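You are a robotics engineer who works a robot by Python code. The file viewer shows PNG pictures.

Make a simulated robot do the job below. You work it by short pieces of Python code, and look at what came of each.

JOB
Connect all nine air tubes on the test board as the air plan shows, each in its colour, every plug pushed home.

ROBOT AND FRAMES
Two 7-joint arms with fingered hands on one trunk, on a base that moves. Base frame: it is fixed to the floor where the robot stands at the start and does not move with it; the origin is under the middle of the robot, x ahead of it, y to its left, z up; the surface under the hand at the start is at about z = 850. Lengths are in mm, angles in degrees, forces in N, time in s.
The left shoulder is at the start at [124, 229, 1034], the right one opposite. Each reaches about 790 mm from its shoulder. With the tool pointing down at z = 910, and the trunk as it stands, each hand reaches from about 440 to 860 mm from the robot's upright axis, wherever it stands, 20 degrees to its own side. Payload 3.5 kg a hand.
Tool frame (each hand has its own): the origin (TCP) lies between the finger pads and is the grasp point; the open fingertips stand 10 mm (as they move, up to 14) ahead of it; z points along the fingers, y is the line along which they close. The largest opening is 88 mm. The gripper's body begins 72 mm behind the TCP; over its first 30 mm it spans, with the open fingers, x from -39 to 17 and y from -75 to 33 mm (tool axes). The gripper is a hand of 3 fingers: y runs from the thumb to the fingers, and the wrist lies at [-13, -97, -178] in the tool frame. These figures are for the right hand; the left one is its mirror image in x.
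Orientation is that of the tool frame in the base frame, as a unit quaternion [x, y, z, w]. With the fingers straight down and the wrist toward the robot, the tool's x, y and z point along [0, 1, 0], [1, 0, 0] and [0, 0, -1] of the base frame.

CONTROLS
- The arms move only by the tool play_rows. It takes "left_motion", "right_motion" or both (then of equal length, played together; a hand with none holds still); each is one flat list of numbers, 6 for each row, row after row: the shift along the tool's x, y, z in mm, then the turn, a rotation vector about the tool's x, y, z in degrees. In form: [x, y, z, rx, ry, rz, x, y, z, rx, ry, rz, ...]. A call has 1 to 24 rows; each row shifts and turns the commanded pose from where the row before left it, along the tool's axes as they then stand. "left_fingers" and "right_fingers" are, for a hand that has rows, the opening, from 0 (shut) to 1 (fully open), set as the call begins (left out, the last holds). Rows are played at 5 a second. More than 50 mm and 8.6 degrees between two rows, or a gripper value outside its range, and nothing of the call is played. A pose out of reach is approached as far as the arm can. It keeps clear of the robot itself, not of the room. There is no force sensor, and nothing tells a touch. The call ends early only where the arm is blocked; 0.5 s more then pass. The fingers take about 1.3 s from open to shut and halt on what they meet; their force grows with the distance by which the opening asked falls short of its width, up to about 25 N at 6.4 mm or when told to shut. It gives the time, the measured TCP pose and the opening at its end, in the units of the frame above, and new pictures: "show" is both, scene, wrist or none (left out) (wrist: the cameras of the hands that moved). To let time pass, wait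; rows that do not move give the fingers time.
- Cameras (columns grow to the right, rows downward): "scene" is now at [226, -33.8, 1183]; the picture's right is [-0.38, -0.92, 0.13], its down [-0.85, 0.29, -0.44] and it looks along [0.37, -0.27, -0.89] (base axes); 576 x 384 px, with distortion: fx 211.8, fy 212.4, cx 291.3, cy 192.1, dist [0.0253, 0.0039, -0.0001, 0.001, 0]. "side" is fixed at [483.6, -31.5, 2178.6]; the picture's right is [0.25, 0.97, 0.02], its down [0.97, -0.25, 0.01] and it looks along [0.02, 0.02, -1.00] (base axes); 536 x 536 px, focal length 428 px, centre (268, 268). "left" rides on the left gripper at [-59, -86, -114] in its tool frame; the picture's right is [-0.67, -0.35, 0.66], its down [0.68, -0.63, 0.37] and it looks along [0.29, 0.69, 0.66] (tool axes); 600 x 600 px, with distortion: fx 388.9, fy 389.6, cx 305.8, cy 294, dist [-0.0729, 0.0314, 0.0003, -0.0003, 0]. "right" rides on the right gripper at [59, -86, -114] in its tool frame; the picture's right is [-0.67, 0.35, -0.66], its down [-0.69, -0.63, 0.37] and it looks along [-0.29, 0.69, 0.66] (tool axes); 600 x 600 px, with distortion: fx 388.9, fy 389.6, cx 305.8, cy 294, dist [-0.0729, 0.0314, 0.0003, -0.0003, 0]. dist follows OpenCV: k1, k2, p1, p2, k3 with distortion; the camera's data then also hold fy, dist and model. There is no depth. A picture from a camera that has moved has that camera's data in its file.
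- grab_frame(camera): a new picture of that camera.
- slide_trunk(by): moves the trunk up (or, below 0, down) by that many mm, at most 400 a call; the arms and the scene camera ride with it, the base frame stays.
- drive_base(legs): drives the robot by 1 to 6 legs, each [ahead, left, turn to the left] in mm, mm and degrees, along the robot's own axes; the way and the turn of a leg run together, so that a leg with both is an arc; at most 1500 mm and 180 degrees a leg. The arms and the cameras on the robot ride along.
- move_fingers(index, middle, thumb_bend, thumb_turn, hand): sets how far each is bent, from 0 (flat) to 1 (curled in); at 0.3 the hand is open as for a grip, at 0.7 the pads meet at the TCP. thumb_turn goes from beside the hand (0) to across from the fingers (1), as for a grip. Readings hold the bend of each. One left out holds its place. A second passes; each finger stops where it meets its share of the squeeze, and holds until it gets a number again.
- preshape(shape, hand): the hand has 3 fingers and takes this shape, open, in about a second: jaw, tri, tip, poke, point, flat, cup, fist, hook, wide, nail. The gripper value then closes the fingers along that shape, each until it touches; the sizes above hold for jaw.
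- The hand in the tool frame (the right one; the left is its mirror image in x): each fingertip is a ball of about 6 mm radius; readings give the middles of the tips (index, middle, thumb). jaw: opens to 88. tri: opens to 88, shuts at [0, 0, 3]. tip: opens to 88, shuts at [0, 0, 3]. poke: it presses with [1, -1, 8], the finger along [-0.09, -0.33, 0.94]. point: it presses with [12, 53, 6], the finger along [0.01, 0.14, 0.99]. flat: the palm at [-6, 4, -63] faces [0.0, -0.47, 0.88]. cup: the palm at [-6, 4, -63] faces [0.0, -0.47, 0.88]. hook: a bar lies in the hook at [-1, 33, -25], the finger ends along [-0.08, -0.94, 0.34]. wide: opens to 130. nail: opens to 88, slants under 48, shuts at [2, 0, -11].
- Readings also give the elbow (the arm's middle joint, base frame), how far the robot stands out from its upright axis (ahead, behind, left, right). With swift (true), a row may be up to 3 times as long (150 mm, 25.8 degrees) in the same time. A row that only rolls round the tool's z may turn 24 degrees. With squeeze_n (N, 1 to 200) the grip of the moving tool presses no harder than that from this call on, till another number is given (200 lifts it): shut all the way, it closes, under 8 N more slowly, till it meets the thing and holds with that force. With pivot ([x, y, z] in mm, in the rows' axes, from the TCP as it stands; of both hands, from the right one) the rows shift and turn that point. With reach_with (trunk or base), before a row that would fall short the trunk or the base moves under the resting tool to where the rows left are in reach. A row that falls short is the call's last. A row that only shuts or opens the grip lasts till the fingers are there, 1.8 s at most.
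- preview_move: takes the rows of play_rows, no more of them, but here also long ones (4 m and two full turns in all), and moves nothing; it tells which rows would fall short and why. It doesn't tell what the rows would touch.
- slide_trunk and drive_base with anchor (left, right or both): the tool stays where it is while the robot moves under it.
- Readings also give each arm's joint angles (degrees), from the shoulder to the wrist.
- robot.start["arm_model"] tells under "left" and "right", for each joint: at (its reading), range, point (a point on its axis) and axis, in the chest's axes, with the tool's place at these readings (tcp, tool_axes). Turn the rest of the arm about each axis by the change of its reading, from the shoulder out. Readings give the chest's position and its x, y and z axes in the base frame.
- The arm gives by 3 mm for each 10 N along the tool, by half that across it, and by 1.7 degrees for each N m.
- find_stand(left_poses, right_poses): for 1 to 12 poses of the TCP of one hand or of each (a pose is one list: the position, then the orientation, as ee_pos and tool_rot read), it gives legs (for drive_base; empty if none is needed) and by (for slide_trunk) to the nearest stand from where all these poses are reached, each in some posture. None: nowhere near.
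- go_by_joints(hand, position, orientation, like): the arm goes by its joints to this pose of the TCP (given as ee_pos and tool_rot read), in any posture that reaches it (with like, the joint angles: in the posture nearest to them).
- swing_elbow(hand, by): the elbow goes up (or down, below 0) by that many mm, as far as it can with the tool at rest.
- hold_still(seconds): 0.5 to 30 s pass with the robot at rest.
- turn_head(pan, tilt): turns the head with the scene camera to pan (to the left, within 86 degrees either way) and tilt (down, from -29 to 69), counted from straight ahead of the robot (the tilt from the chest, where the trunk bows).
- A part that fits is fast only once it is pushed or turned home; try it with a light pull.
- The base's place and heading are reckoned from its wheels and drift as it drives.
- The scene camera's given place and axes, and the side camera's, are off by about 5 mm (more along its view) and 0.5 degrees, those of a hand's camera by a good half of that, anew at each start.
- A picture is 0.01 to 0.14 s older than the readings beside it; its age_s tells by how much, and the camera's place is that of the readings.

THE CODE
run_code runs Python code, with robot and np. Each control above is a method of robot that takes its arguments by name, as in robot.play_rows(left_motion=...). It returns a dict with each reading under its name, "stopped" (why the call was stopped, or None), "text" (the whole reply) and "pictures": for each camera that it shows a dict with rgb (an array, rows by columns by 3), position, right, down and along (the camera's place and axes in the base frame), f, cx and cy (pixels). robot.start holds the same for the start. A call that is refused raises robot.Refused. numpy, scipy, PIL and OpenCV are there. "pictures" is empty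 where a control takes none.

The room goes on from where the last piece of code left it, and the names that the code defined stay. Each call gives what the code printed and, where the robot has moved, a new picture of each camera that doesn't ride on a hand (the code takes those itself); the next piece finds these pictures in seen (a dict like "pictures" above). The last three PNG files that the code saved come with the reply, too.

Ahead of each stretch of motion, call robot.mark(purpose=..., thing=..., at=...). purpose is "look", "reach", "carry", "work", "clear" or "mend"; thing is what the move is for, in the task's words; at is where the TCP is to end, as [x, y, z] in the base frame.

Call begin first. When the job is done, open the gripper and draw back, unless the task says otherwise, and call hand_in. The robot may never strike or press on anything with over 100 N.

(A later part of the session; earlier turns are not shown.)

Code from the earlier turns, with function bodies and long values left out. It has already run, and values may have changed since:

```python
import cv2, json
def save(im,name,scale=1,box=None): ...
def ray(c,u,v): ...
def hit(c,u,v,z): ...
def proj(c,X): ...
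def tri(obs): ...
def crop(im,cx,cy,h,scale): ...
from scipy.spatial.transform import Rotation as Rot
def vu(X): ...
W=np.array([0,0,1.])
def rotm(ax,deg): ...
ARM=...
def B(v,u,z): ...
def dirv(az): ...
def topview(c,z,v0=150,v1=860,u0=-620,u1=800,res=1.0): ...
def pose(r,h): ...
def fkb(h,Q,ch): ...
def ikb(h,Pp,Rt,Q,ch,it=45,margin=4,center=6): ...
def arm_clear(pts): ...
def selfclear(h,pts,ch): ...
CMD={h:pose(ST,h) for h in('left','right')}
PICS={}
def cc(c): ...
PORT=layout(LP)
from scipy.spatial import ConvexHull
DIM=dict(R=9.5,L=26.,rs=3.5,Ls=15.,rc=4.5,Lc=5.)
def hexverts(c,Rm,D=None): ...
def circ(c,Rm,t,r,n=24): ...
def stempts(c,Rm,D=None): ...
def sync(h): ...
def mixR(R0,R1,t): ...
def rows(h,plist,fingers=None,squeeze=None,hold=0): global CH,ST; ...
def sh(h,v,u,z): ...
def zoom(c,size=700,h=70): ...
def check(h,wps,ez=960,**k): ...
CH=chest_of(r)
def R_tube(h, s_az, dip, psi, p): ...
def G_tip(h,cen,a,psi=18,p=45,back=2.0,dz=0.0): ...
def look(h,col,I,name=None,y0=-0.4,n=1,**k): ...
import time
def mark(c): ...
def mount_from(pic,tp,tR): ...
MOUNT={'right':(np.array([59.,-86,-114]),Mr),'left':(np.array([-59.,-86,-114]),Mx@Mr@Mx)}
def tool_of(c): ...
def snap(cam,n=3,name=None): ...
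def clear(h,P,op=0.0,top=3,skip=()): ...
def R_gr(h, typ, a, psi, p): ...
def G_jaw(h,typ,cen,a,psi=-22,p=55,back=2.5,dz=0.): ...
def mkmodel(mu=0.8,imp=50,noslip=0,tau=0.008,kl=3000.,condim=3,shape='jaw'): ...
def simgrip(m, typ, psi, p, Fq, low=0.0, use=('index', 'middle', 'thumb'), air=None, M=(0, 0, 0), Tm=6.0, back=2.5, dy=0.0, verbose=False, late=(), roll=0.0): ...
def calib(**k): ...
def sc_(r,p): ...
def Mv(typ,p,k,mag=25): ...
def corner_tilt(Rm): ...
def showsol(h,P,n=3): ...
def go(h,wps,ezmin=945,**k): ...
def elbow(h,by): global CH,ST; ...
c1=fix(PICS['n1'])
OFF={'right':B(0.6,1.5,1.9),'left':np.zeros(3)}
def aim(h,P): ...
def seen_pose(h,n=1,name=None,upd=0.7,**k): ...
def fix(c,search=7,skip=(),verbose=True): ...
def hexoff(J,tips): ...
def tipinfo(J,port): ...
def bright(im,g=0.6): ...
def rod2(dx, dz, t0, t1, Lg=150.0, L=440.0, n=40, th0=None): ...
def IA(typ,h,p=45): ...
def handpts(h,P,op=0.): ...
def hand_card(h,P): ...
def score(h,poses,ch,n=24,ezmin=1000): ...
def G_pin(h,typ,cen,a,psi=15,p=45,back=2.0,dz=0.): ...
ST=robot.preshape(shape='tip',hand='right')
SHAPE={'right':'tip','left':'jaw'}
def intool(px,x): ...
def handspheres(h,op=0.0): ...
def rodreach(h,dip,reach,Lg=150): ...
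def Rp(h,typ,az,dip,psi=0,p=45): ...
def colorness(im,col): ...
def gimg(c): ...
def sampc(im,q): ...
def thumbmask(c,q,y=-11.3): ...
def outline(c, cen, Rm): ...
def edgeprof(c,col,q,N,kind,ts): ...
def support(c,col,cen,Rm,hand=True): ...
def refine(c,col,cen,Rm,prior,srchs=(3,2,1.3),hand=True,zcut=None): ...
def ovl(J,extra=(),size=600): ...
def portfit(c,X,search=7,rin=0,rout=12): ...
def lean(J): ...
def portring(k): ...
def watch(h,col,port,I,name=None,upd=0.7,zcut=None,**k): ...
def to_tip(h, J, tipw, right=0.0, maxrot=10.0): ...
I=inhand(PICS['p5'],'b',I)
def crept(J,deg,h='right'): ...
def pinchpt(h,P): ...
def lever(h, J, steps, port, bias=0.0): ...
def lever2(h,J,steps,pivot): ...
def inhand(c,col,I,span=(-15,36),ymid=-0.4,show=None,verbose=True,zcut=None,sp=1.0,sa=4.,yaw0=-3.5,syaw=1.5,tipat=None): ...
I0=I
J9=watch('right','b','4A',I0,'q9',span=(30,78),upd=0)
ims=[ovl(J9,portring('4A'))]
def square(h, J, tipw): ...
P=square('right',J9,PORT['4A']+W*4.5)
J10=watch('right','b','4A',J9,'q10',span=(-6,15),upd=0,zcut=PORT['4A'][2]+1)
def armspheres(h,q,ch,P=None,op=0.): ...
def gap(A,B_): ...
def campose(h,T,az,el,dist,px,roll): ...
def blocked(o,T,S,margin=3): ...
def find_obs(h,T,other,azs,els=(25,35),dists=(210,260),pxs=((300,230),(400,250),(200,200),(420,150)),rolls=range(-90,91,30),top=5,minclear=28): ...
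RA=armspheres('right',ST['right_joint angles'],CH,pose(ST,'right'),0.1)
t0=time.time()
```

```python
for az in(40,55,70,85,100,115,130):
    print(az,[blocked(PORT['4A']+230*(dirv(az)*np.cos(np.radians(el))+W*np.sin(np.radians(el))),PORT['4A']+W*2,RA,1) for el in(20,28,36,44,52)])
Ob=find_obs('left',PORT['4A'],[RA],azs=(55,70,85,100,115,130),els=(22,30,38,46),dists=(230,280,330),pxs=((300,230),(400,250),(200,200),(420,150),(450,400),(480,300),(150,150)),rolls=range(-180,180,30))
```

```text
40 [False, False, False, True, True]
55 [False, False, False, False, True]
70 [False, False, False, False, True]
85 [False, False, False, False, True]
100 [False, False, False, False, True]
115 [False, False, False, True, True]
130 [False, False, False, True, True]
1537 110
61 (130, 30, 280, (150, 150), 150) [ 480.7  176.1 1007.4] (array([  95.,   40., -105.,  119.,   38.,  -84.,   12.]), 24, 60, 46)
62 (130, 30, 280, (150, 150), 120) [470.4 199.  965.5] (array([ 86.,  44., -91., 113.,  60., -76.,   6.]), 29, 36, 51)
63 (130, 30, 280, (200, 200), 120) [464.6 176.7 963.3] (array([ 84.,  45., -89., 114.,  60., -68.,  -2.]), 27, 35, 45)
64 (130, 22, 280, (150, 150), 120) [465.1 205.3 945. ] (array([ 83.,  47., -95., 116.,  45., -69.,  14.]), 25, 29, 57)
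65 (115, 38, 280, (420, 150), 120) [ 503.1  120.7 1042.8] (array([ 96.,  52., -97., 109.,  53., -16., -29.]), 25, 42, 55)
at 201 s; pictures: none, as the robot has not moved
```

```python
P=Ob[4];ok,T=check('left',[P]);assert ok
robot.mark(purpose='look',thing='port 4A and the blue plug tip, from the side',at=P[0].tolist())
go('left',[P],fingers=0.0,dp=45,dr=8)
L=fix(snap('left',3),search=12);PICS['L1']=L
q=proj(cc(L),PORT['4A']+W*10);save(bright(cv2.resize(crop(L,q[0],q[1],40,10),(800,800)),0.7),'a.png');save(L,'c.png',1.3)
```

```text
track {'Q': [94.0, 52.0, -94.0, 109.0, 57.0, -17.0, -33.0], 'err': 0.0, 'mg': 25.0, 'ez': 1250.0, 'card': 40.0, 'self': 96.0, 'trav': 147.0}
18 rows: every row is in reach
left vu [ 501.1  120.5 1045. ] meas-cmd(vu) [-2.  -0.2  2.2] rot [ 0.1 -0.1  0.2] w 0.0 q [ 100   52 -102  110   42  -14  -16] elbow [ 219.6  432.7 1290.6] t 205.8 stopped: None
fix by 2A 2B 3A 3B 4B [2.2 0.5 0.3] [ 0.01 -0.14  0.01] rms px 0.05
at 206 s; pictures: scene, side, a.png, c.png
```

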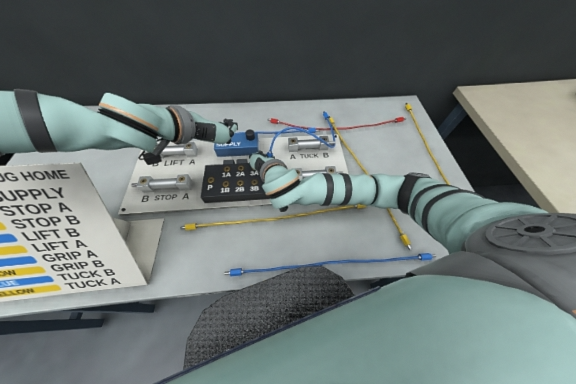

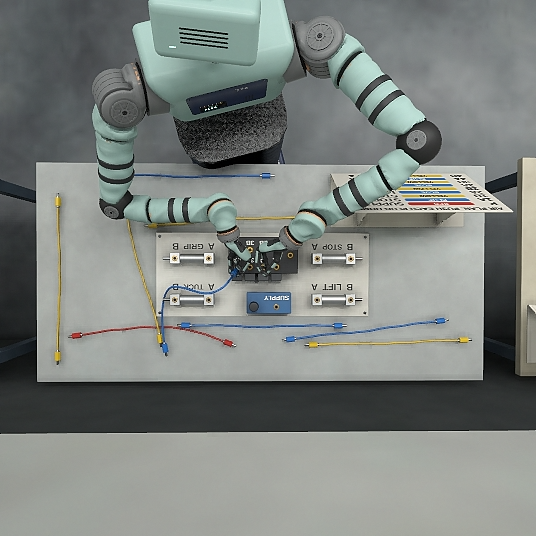

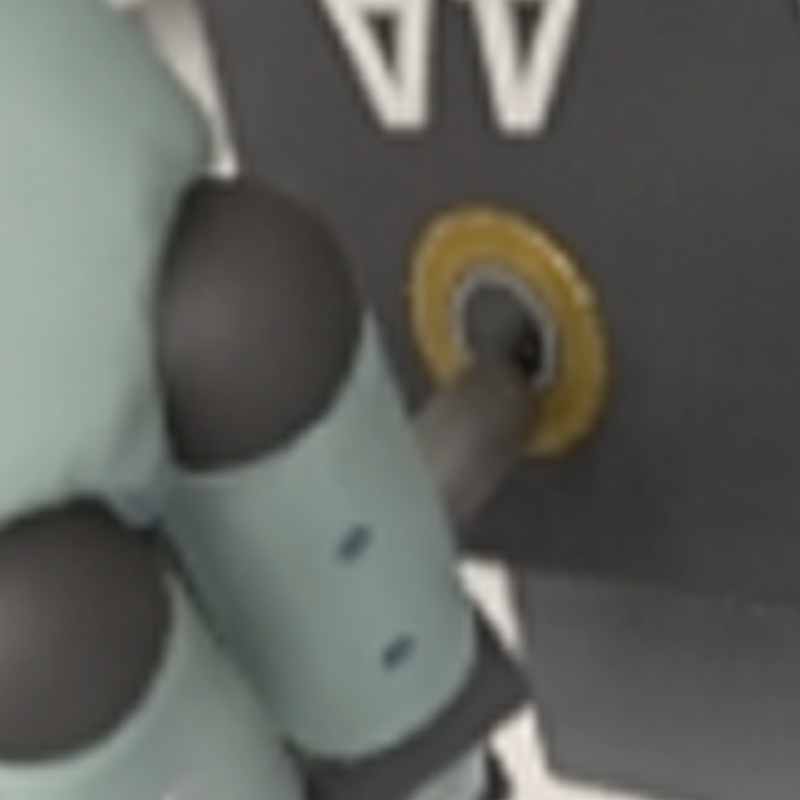

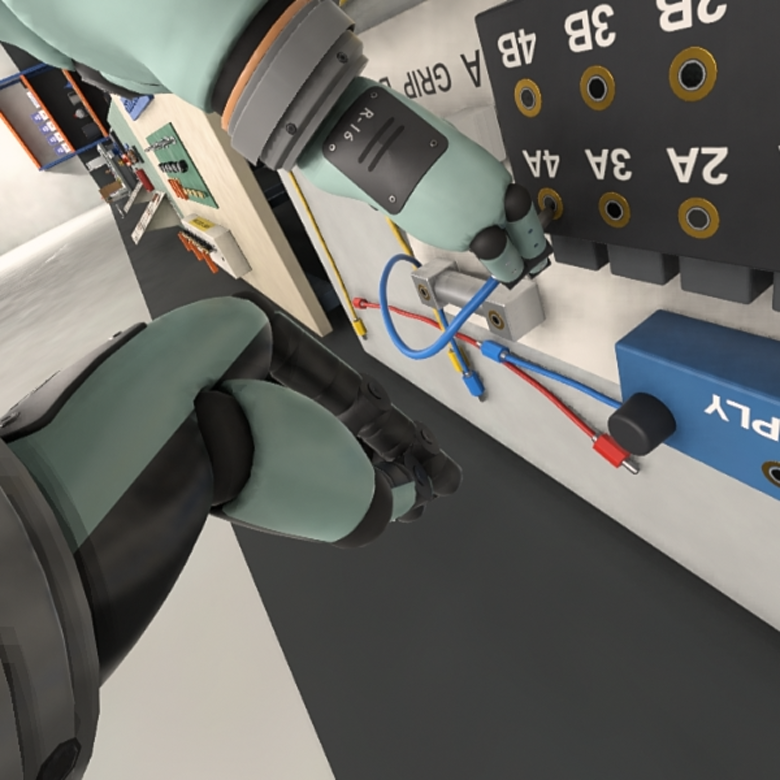

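```python
Rr=seen_pose('right',3,'q11',upd=0)
X,e=tri([(cc(Rr),239,319),(cc(L),q[0]-40+49.5,q[1]-40+39.0)]);print(vu(X-PORT['4A']),e)
tp,tR=Rr['tool'];print('tip in hand',(tR.T@(X-tp)).round(1))
def zoomat(c,X,h=30,size=600,pts=(),g=0.7):
    k=cc(c);q=proj(k,X);s=size/2/h;im=cv2.resize(bright(crop(c,q[0],q[1],h,s),g),(size,size))
    for Y,col in pts:
        Y=np.atleast_2d(proj(k,Y));T=np.int32(np.round((Y-q+h)*s*16))
        if len(T)==1: cv2.circle(im,tuple(int(x) for x in T[0]),40,col,-1,cv2.LINE_AA,4)
        else: cv2.polylines(im,[T],True,col,1,cv2.LINE_AA,4)
    return im
pts=[(X,(0,255,0)),(circ(PORT['4A'],np.eye(3),0,3.4),(255,0,0))]
save(np.hstack([zoomat(Rr,X,40,700,pts),zoomat(L,X,25,700,pts)]),'a.png')
```

```text
fix by 3B 4B [-0.3 -0.4  0.6] [0.   0.03 0.06] rms px 0.09
true [505.6  24.2 921.4] true-cmd [1.1 0.7 4.4]
[2.7 0.9 2.8] [array([0., 0.]), array([ 0., -0.])]
tip in hand [26.4 -0.8 -0.2]
at 206 s; pictures: a.png
```

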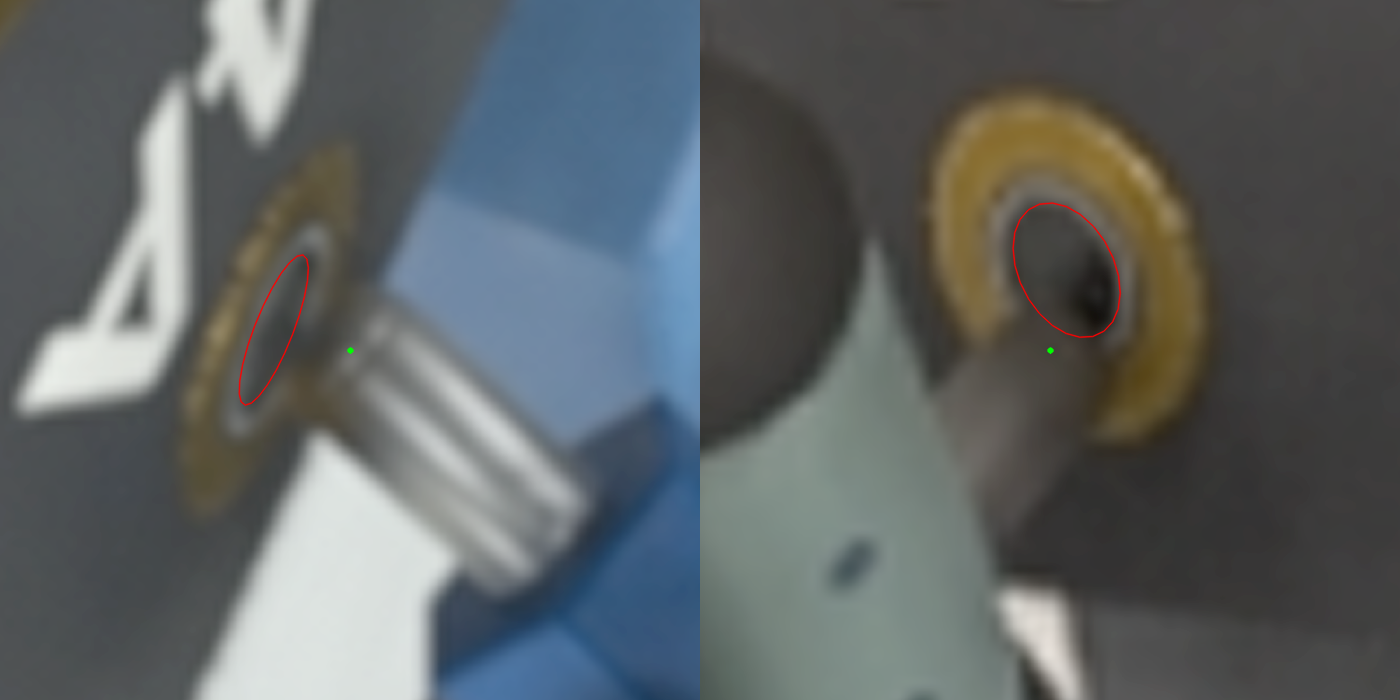

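```python
rows('right',[sh('right',-2.5,-0.4,2.2),(CMD['right'][0]+B(-3.0,-0.5,-0.3),CMD['right'][1])])
def both(name=None,X=None,port='4A',n=2):
    Rr=seen_pose('right',n,name,upd=0,verbose=False);L=fix(snap('left',n),search=12,verbose=False)
    pts=[(circ(PORT[port],np.eye(3),0,3.4),(255,0,0))];X=PORT[port]+W*5
    return Rr,L,np.hstack([zoomat(Rr,X,45,700,pts),zoomat(L,X,25,700,pts)])
Rr,L,im=both('q12');save(im,'a.png')
J=inhand(Rr,'b',J9,span=(-9,15),zcut=PORT['4A'][2]+1,sp=2.5,show='b.png');print(vu(J['tw']-PORT['4A']),lean(J))
```

```text
right vu [501.1  23.6 920. ] meas-cmd(vu) [-0.4  0.6  3.3] rot [ 0.4 -0.3 -0.2] w 6.7 q [ 38  33 -59 116  10 -93  36] elbow [ 308.7 -296.4 1000.6] t 206.7 stopped: None
true [501.4  24.1 920.4] true-cmd [-0.1  1.1  3.7]
in hand: pitch 90.1 yaw -3.5 along 3.0 out -0.6 tip [29.9 -2.2  2.2] support 0.64 med 0.17 (27, 7, 19) tilt 32.9
[-2.  -0.3 -2.5] [-29.97148744  12.37925816]
at 207 s; pictures: scene, side, a.png, b.png
```

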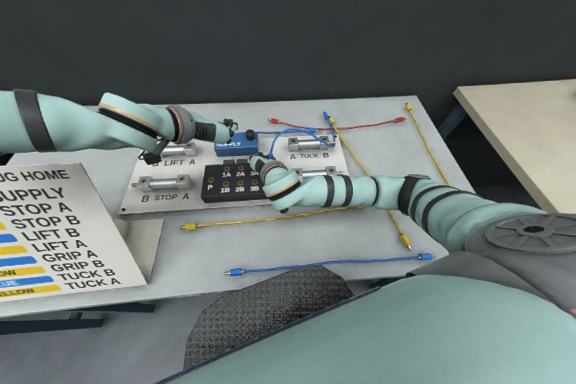

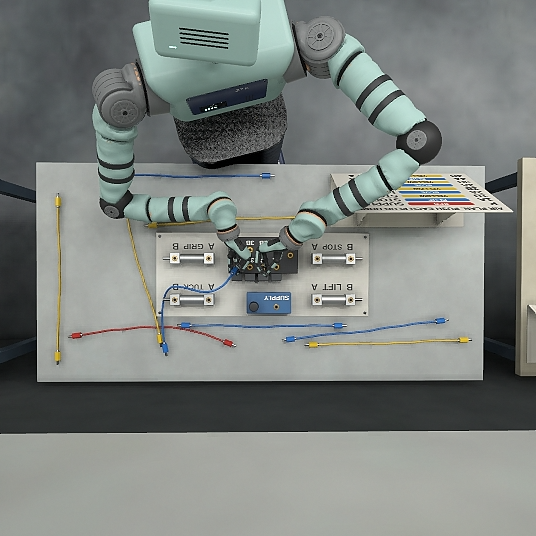

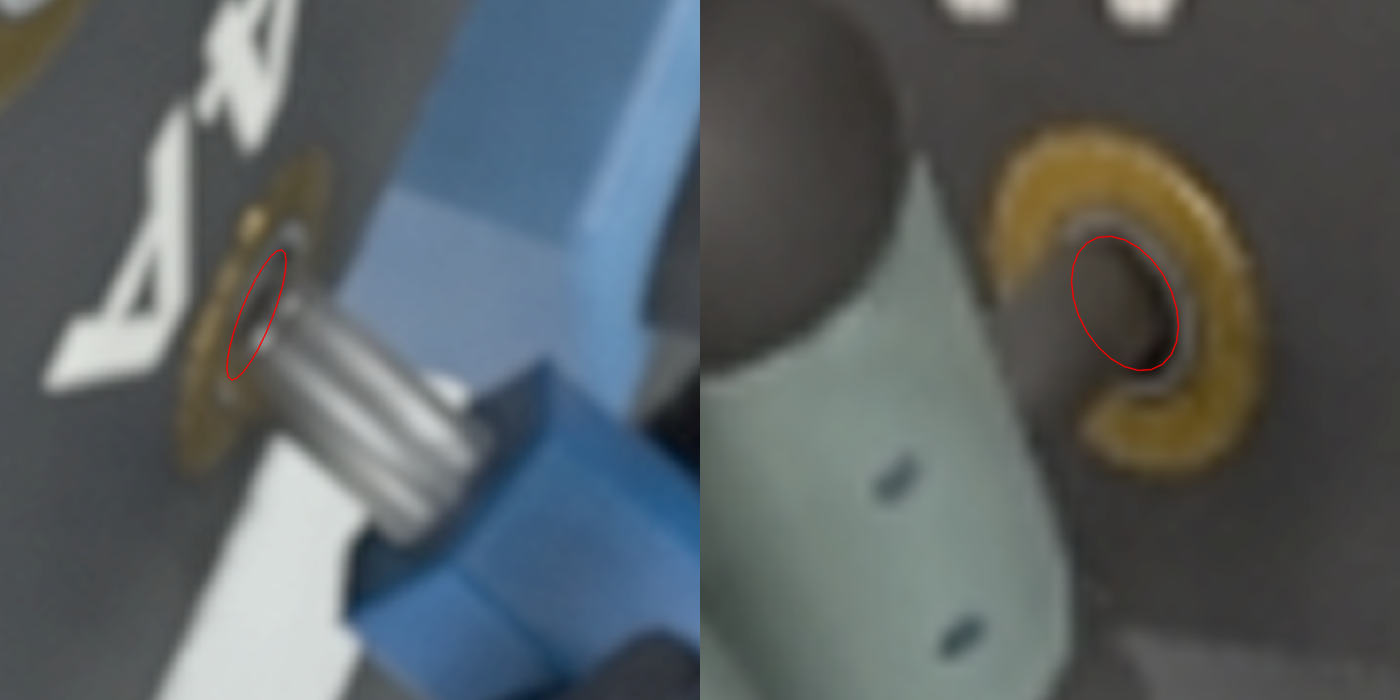

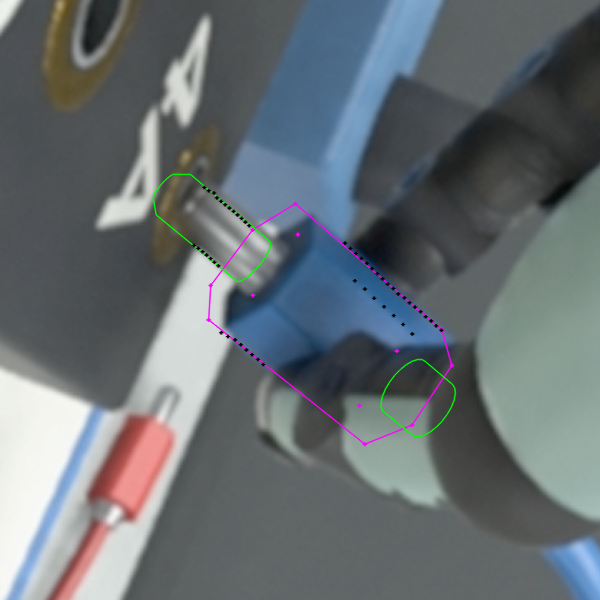

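```python
def arc(h,true,port,fr,dr):
    # pinch point on an arc about the hole, keeping the present preload and going deeper by dr
    pv=pinchpt(h,true);r0=pv-PORT[port];L0=np.linalg.norm(r0);hd=r0-W*r0[2];l0=np.arctan2(np.linalg.norm(hd),r0[2]);hd/=np.linalg.norm(hd)
    print('  pinch-port',vu(r0),'radius %.1f lean %.1f'%(L0,np.degrees(l0)),'y offset %.1f'%(r0@true[1][:,1]))
    return [(CMD[h][0]+PORT[port]+(L0-d_)*(hd*np.sin(l0*f_)+W*np.cos(l0*f_))-pv,CMD[h][1]) for f_,d_ in zip(fr,dr)]
Ps=arc('right',Rr['tool'],'4A',[.85,.7,.55,.4,.25,.1,0,0],[.3,.6,.8,1,1.5,2.2,3,4.5])
robot.mark(purpose='work',thing='blue plug, stand it up in port 4A and push it home',at=(Ps[-1][0]-W*9).tolist())
rows('right',Ps)
Rr,L,im=both('q13');save(im,'a.png');save(bright(zoom(Rr,700,80),0.7),'b.png')
```

```text
pinch-port [13.2 -6.8 22. ] radius 26.6 lean 34.1 y offset 0.6
right vu [488.9  29.8 918.7] meas-cmd(vu) [ 0.7 -0.1  2. ] rot [ 0.3 -0.3 -0.2] w 5.9 q [ 37  31 -60 117   9 -96  36] elbow [ 301.7 -289.6  991.4] t 208.8 stopped: None
true [488.   30.5 919.8] true-cmd [-0.2  0.6  3. ]
at 209 s; pictures: scene, side, a.png, b.png
```

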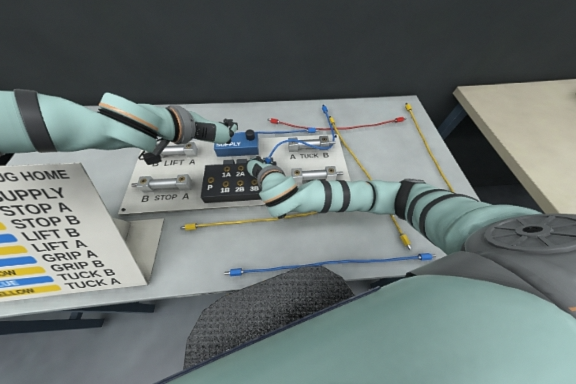

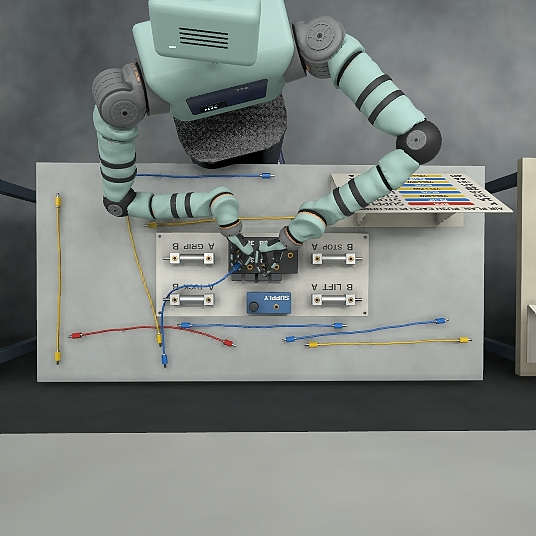

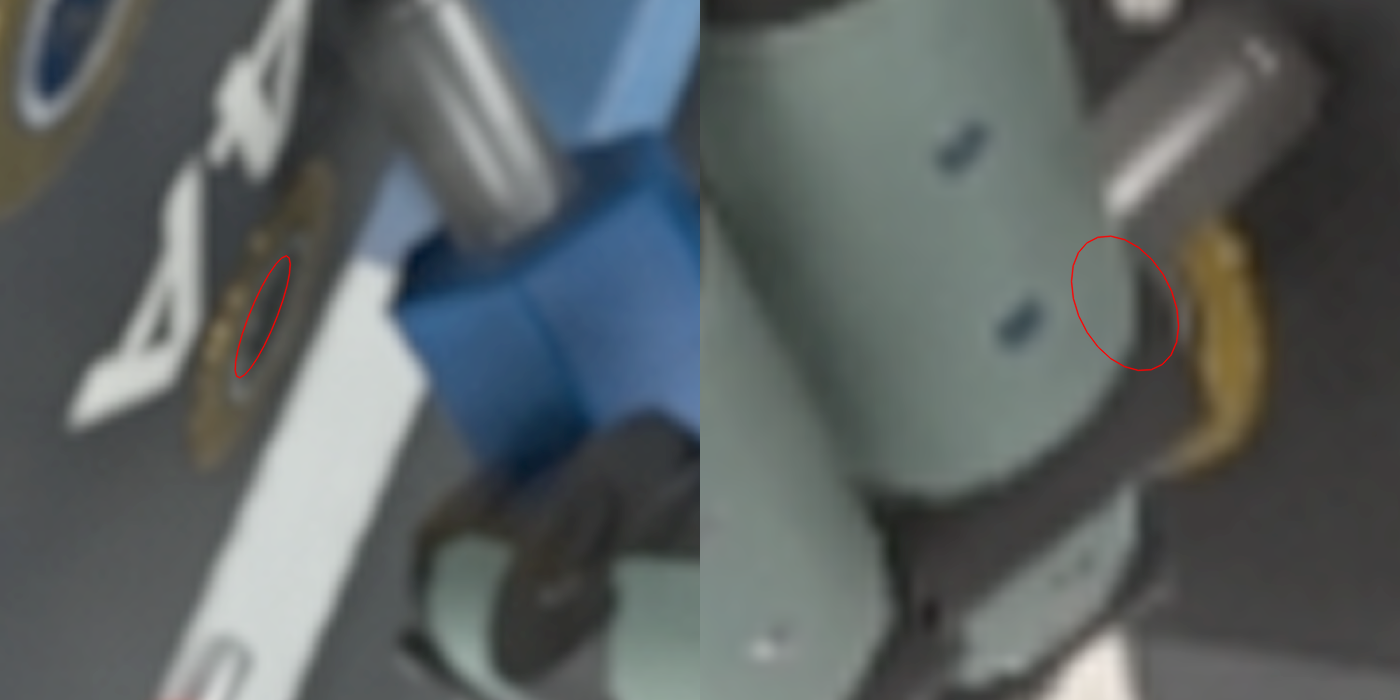

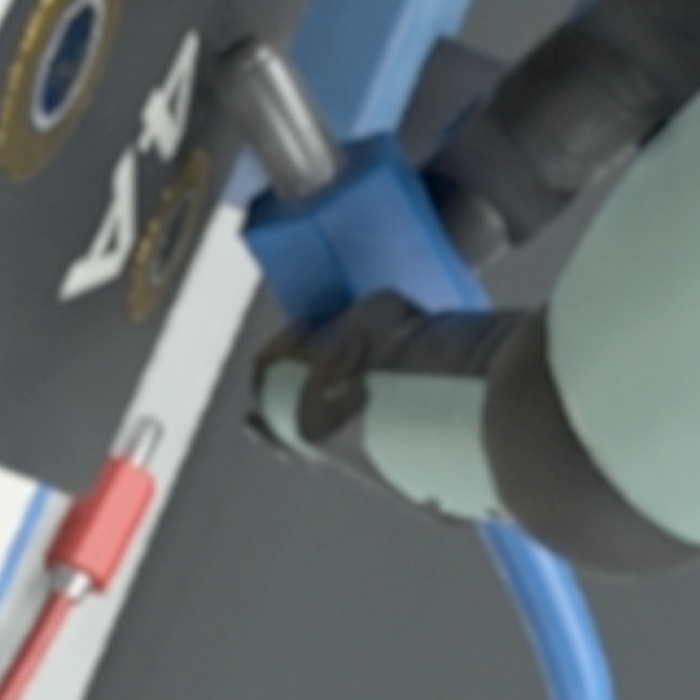

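```python
def inhand(c,col,I,span=(-15,36),ymid=-0.4,show=None,verbose=True,zcut=None,sp=1.5,sa=4.,yaw0=-3.,syaw=1.5,extra=None,alongs=(-2.5,0,2.5)):
    tp,tR=c['tool'];mx=1 if c['cam']=='right' else -1;piv=np.array([0.4*mx,ymid,2.8]);sg=np.sign(I['a'][0]);best=[];LT=DIM['L']/2+DIM['Ls']
    for dp_ in np.arange(span[0],span[1]+.1,4.):
        Q=rotm([0,1,0],dp_*sg);c0=piv+Q@(I['c']-piv);R0=Q@I['R']
        best.append((support(c,col,tp+tR@c0,tR@R0),dp_,c0,R0))
    best.sort(key=lambda b:-b[0]);cands=[best[0]]+[b for b in best[1:] if abs(b[1]-best[0][1])>7][:1];res=[]
    for _,dp_,c0,R0 in cands:
        al=np.arange(alongs[0]-1,alongs[-1]+1.1,1.0);c0=c0+R0[:,2]*al[np.argmax([support(c,col,tp+tR@(c0+R0[:,2]*x),tR@R0)-0.004*abs(x) for x in al])]
        loc0=R0.T@(piv-c0)
        def prior(c2,R2):
            ct=tR.T@(c2-tp);Rt=tR.T@R2;at=Rt[:,2];pin=ct+at*((piv-ct)@at);rv=np.degrees(Rot.from_matrix(R0.T@Rt).as_rotvec())
            o=np.r_[(pin[1]-ymid)/0.35*0.6,(Rt.T@(piv-ct)-loc0)/sp*0.6,rv/[15,15,sa]*0.6,(np.degrees(np.arcsin(at[1]))-yaw0)/syaw]
            return o if extra is None else np.r_[o,extra(c2,R2)]
        cen,Rm,es,med,n=refine(c,col,tp+tR@c0,tR@R0,prior,srchs=(4,2.5,1.5),zcut=zcut);res.append((support(c,col,cen,Rm),cen,Rm,es,med,n))
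        if res[-1][0]>0.72: break
    sup,cen,Rm,es,med,n=max(res,key=lambda r:r[0]);ct=tR.T@(cen-tp);at=tR.T@Rm[:,2]
    J=dict(c=ct,R=tR.T@Rm,a=at,tip=ct+LT*at,cw=cen,Rw=Rm,tw=cen+LT*Rm[:,2],sup=sup,pic=c,p=np.degrees(np.arctan2(abs(at[0]),at[2])),es=es,true=c['tool'])
    nrm=np.array([-sg*at[2],0,abs(at[0])])
    if verbose: print('in hand: pitch %.1f yaw %.1f along %.1f out %.1f tip'%(J['p'],np.degrees(np.arcsin(at[1])),(ct-piv)@at,(ct-piv)@nrm),J['tip'].round(1),'support %.2f med %.2f'%(sup,med),n,'tilt %.1f'%np.degrees(np.arccos(-Rm[2,2])))
    if show: save(ovl(J),show)
    return J
Ja=inhand(PICS['q12'],'b',J9,span=(-8,12));print(vu(Ja['tw']-PORT['4A']),lean(Ja))
Rr=seen_pose('right',3,'q14',upd=0)
Jb=inhand(Rr,'b',Ja,span=(4,36));print(vu(Jb['tw']-PORT['4A']),lean(Jb))
def side_ovl(L,J,h=30,size=600):
    k=cc(L);S=stempts(J['cw'],J['Rw']);Vx=hexverts(J['cw'],J['Rw'])
    return zoomat(L,J['tw']+W*4,h,size,[(S[ConvexHull(proj(k,S)).vertices],(0,255,0)),(Vx[ConvexHull(proj(k,Vx)).vertices],(255,0,255))])
save(np.hstack([ovl(Ja),ovl(Jb),side_ovl(L,Jb)]),'a.png')
save(topview(cc(snap('side',3)),880,380,860,-320,200,0.7),'b.png')
```

```text
in hand: pitch 89.2 yaw -3.0 along -0.7 out -0.6 tip [26.2 -1.8  2.5] support 0.75 med 0.18 (27, 7, 34) tilt 32.1
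[ 0.2 -1.1  0.5] [-29.01315257  12.58178459]
fix by 4B [ 0.1 -1.5 -1.2] [-0.03 -0.03  0.04] rms px 0.07
true [488.   30.4 919.8] true-cmd [-0.2  0.6  3. ]
in hand: pitch 115.6 yaw -3.6 along -1.0 out -1.5 tip [22.7 -2.  -9.6] support 0.72 med 0.46 (25, 0, 29) tilt 58.4
[-20.9   8.2   9.3] [-51.73876978  19.24922929]
at 209 s; pictures: a.png, b.png
```

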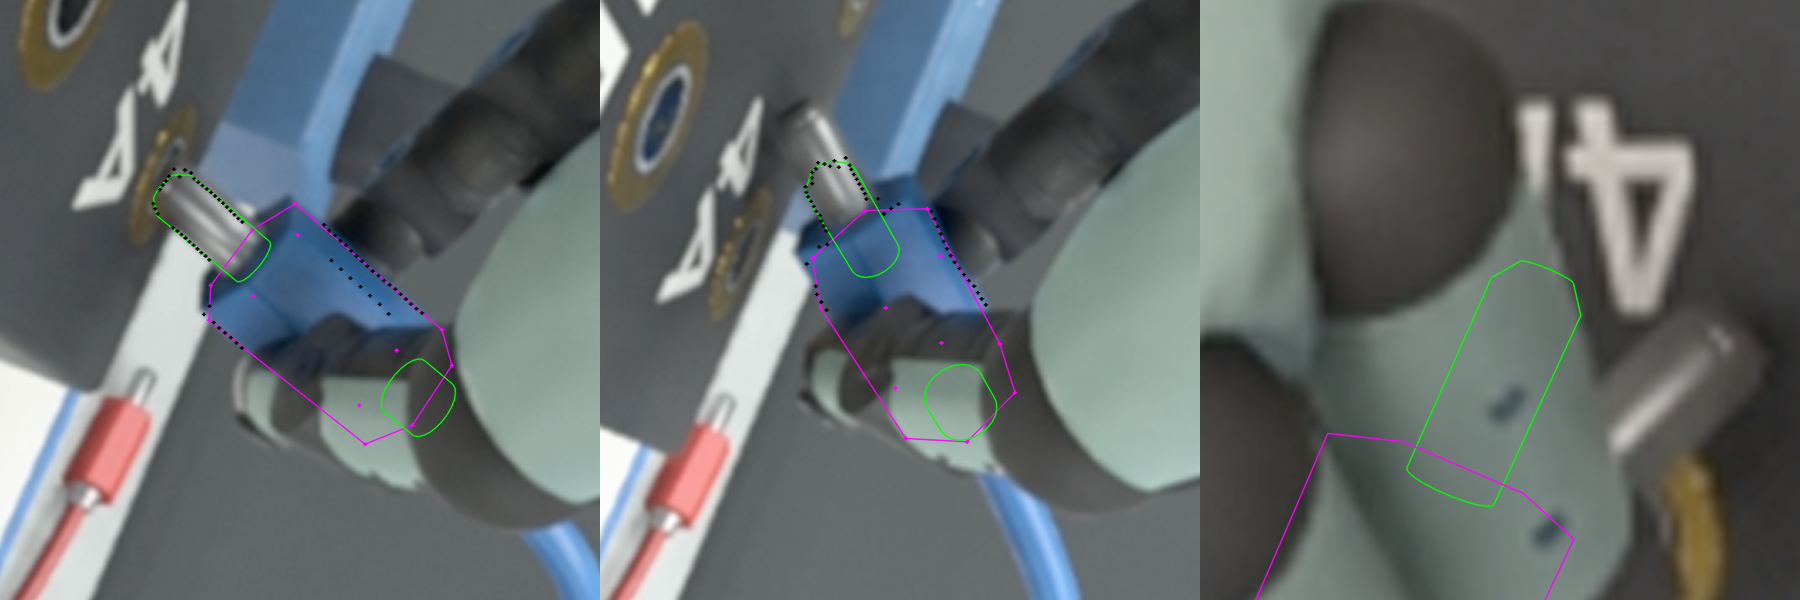

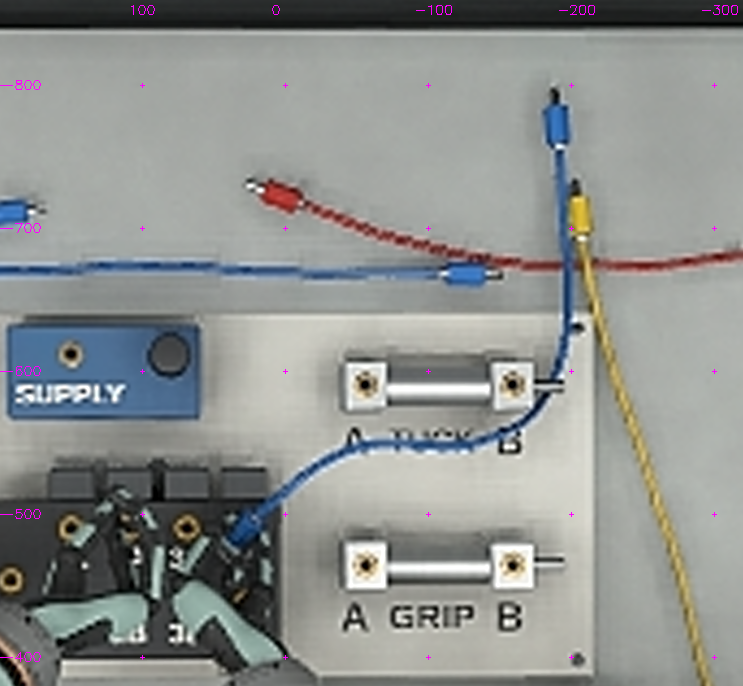

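```python
sc=snap('scene',6);sd=snap('side',6);X=B(589,-185,880)
save(np.hstack([zoomat(sc,X,22,600,g=1),zoomat(sd,X,22,600,g=1),zoomat(L,X,50,600,g=1)]),'a.png')
save(L,'c.png',1.3)
```

```text
at 209 s; pictures: a.png, c.png
```

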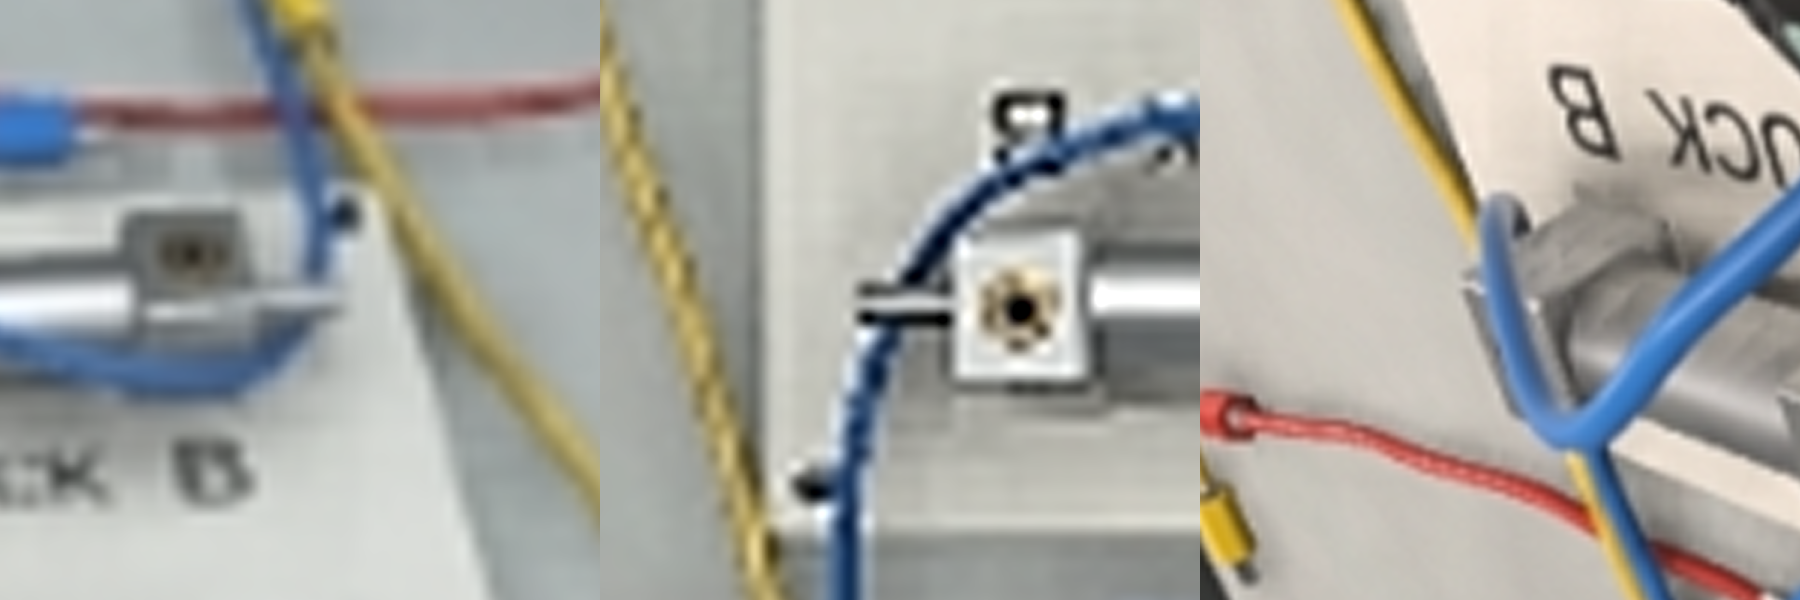

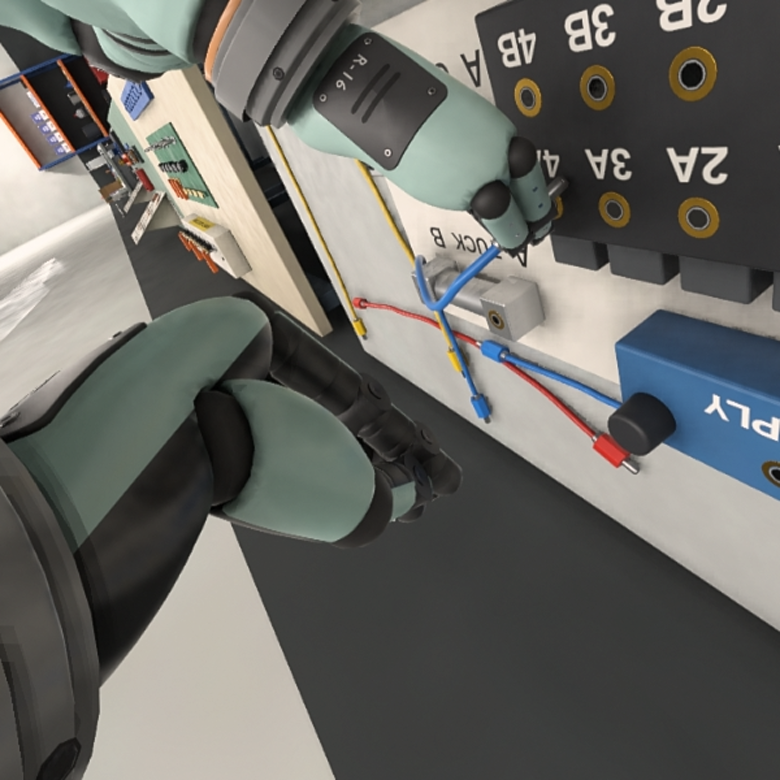

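```python
robot.mark(purpose='mend',thing='blue plug, stand it upright in the pinch again',at=B(552,20,908).tolist())
rows('right',[sh('right',6,-2,9)])
Rr=seen_pose('right',2,'q15',upd=0.5);L=fix(snap('left',2),search=12);print(ST['right_fingertips'])
Jb=inhand(Rr,'b',Ja,span=(-4,36),syaw=8,alongs=(-2,0,5));print(vu(Jb['tw']-PORT['4A']),lean(Jb))
save(np.hstack([ovl(Jb),side_ovl(L,Jb)]),'a.png')
```

```text
right vu [494.7  29.1 928.1] meas-cmd(vu) [0.4 1.2 2.4] rot [ 0.2 -0.3 -0.2] w 7.5 q [ 38  32 -59 118  11 -96  36] elbow [ 308.5 -288.7  995.3] t 210.1 stopped: None
fix by 2B 3B 4B [-0.3 -0.1 -0.3] [ 0.03 -0.01  0.  ] rms px 0.04
true [494.1  28.  928.4] true-cmd [-0.2  0.1  2.6]
fix by 2A 2B 3A 3B 4B [2.2 0.5 0.3] [ 0.   -0.15  0.02] rms px 0.05
[[1.5, 7.8, 2.7], [-7.3, -2.8, -48.6], [0.8, -8.9, 1.9]]
in hand: pitch 104.3 yaw 2.0 along -0.5 out -2.5 tip [25.   0.7 -6.1] support 0.76 med 0.35 (31, 0, 31) tilt 47.5
[-12.2   7.5  14.3] [-39.36591838  22.01379633]
at 210 s; pictures: scene, side, a.png
```

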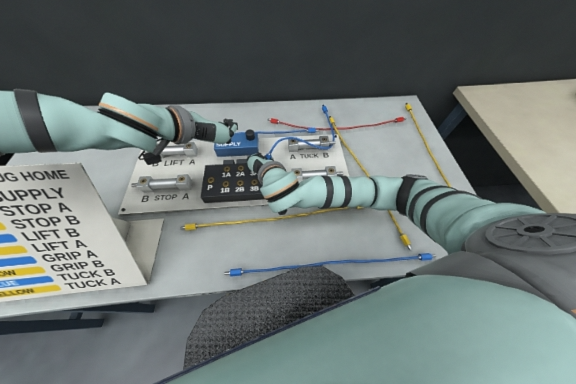

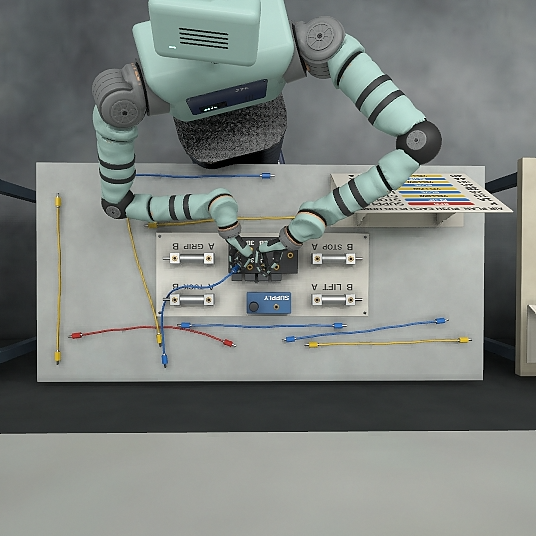

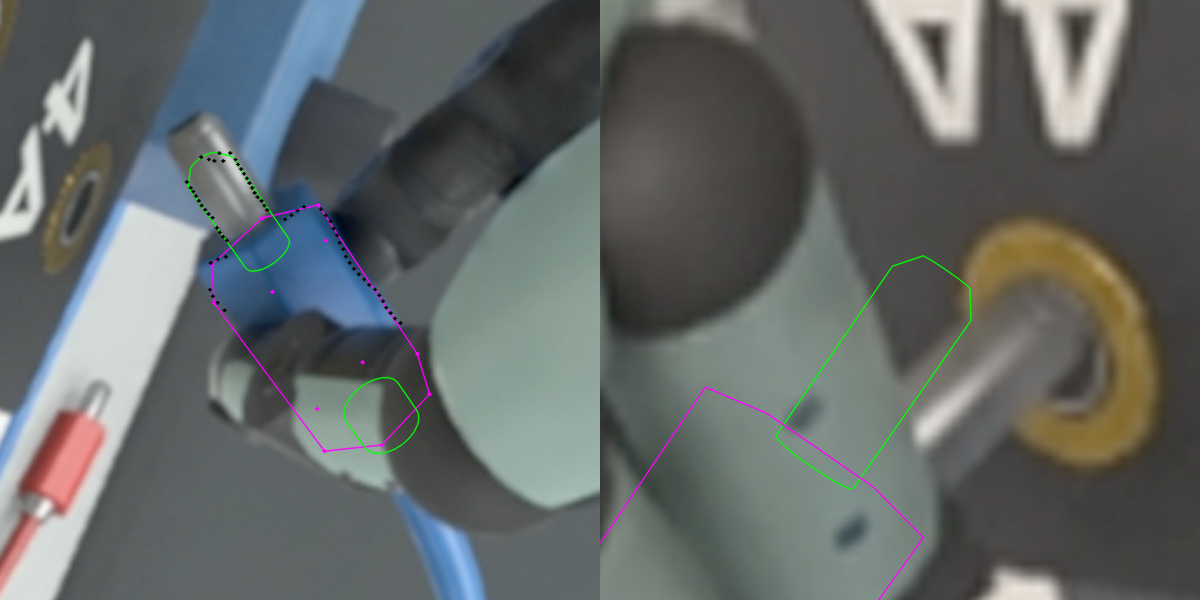

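```python
def from_ovl(J,px,size=600):
    k=cc(J['pic']);ctr=proj(k,J['cw']+J['Rw'][:,2]*5);h=36*k['f']/((J['cw']-k['position'])@k['along']);return np.array(px)*2*h/size+ctr-h
def from_zoom(c,X,h,px,size=600): return np.array(px)*2*h/size+proj(cc(c),X)-h
r1,r2=from_ovl(Jb,(193,124)),from_ovl(Jb,(240,213));l1,l2=from_zoom(L,Jb['tw']+W*4,30,(470,310)),from_zoom(L,Jb['tw']+W*4,30,(325,435))
Xt,e=tri([(cc(Rr),*r1),(cc(L),*l1)]);print(vu(Xt-PORT['4A']),e)
n1=np.cross(ray(cc(Rr),*r1)[1],ray(cc(Rr),*r2)[1]);n2=np.cross(ray(cc(L),*l1)[1],ray(cc(L),*l2)[1]);ax=np.cross(n1,n2);ax/=np.linalg.norm(ax);ax*=-np.sign(ax[2])
tp,tR=Rr['tool'];cen=Xt-26.55*ax;at=tR.T@ax
print('axis',vu(ax*100),'in hand: pitch %.0f yaw %.0f'%(np.degrees(np.arctan2(at[0],at[2])),np.degrees(np.arcsin(at[1]))),'centre',(tR.T@(cen-tp)).round(1),'tip',(tR.T@(Xt-tp)).round(1))
res=[]
for roll in(0,15,30,45):
    x_=np.cross(ax,W);x_/=np.linalg.norm(x_);R0=np.stack([x_,np.cross(ax,x_),ax],1)@rotm([0,0,1],roll)
    c2,R2,es,med,n=refine(Rr,'b',cen,R0,lambda c_,R_:np.r_[(c_+26.55*R_[:,2]-Xt)/0.7,np.degrees(np.cross(R_[:,2],ax))/4],srchs=(4,2.5,1.5));res.append((support(Rr,'b',c2,R2),c2,R2,es))
s_,c2,R2,es=max(res,key=lambda r:r[0]);Jc=dict(cw=c2,Rw=R2,tw=c2+26.55*R2[:,2],pic=Rr,es=es,c=tR.T@(c2-tp),R=tR.T@R2);print(s_,Jc['c'].round(1),Jc['R'][:,2].round(2),hexoff(Jc,Rr['tips']))
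save(np.hstack([ovl(Jc,size=700),side_ovl(L,Jc,size=700)]),'a.png')
```

```text
[-7.8 12.7 10.2] [array([-0.4, -0.7]), array([-0.5,  0.3])]
axis [-44.8  55.8 -69.8] in hand: pitch 99 yaw 16 centre [ 2.6 -0.5  1.8] tip [27.8  6.9 -2.2]
0.7733132390784085 [2.5 1.  0.8] [ 0.98  0.2  -0.08] ('off flat centre', array([ 1.2, 18.9, -1.8]), 'along', array([ 0.2, -6.2, -3.7]), 'r', array([ 7.1, 50.1,  9.4]))
at 210 s; pictures: a.png
```

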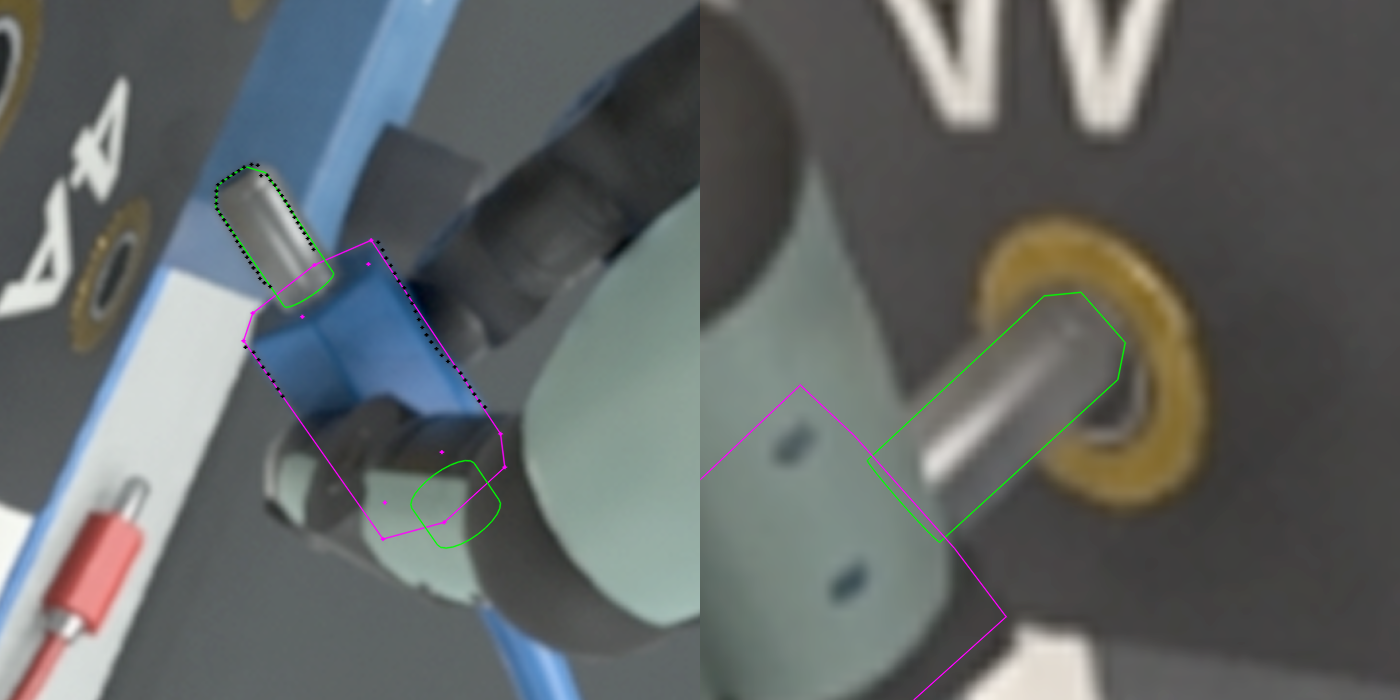

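```python
def plane_of(c,p1,p2):
    o,r1=ray(cc(c),*p1);o,r2=ray(cc(c),*p2);n=np.cross(r1,r2);n/=np.linalg.norm(n);return n,o
for z in(888,891,894): print(z,[vu(hit(cc(L),*(np.array(px)/1.3),z))[:2] for px in[(553,259),(592,269),(612,272),(665,284),(680,287),(743,302)]],[vu(hit(cc(c1),*(np.array(px)/1.3),z))[0] for px in[(130,497),(230,496),(360,494)]])
pts=[(np.array([B(v_,u0,z),B(v_,u1,z)]),col) for v_,z,col in[(528,892,(255,0,0))] for u0,u1 in[(14,46),(54,86)]]
save(zoomat(L,B(520,50,892),70,900,pts,g=0.5),'a.png')
```

```text
888 [array([530. ,  13.6]), array([531. ,  42.4]), array([530.1,  55.8]), array([530.3,  86.6]), array([530.1,  94.3]), array([530.6, 123.2])] [np.float64(530.5), np.float64(530.7), np.float64(530.9)]
891 [array([527.8,  17.1]), array([528.8,  45.4]), array([527.9,  58.5]), array([528.1,  88.8]), array([527.9,  96.5]), array([528.4, 124.9])] [np.float64(529.0), np.float64(529.2), np.float64(529.4)]
894 [array([525.6,  20.6]), array([526.5,  48.4]), array([525.7,  61.3]), array([525.9,  91.1]), array([525.7,  98.6]), array([526.1, 126.6])] [np.float64(527.5), np.float64(527.7), np.float64(527.9)]
at 210 s; pictures: a.png
```

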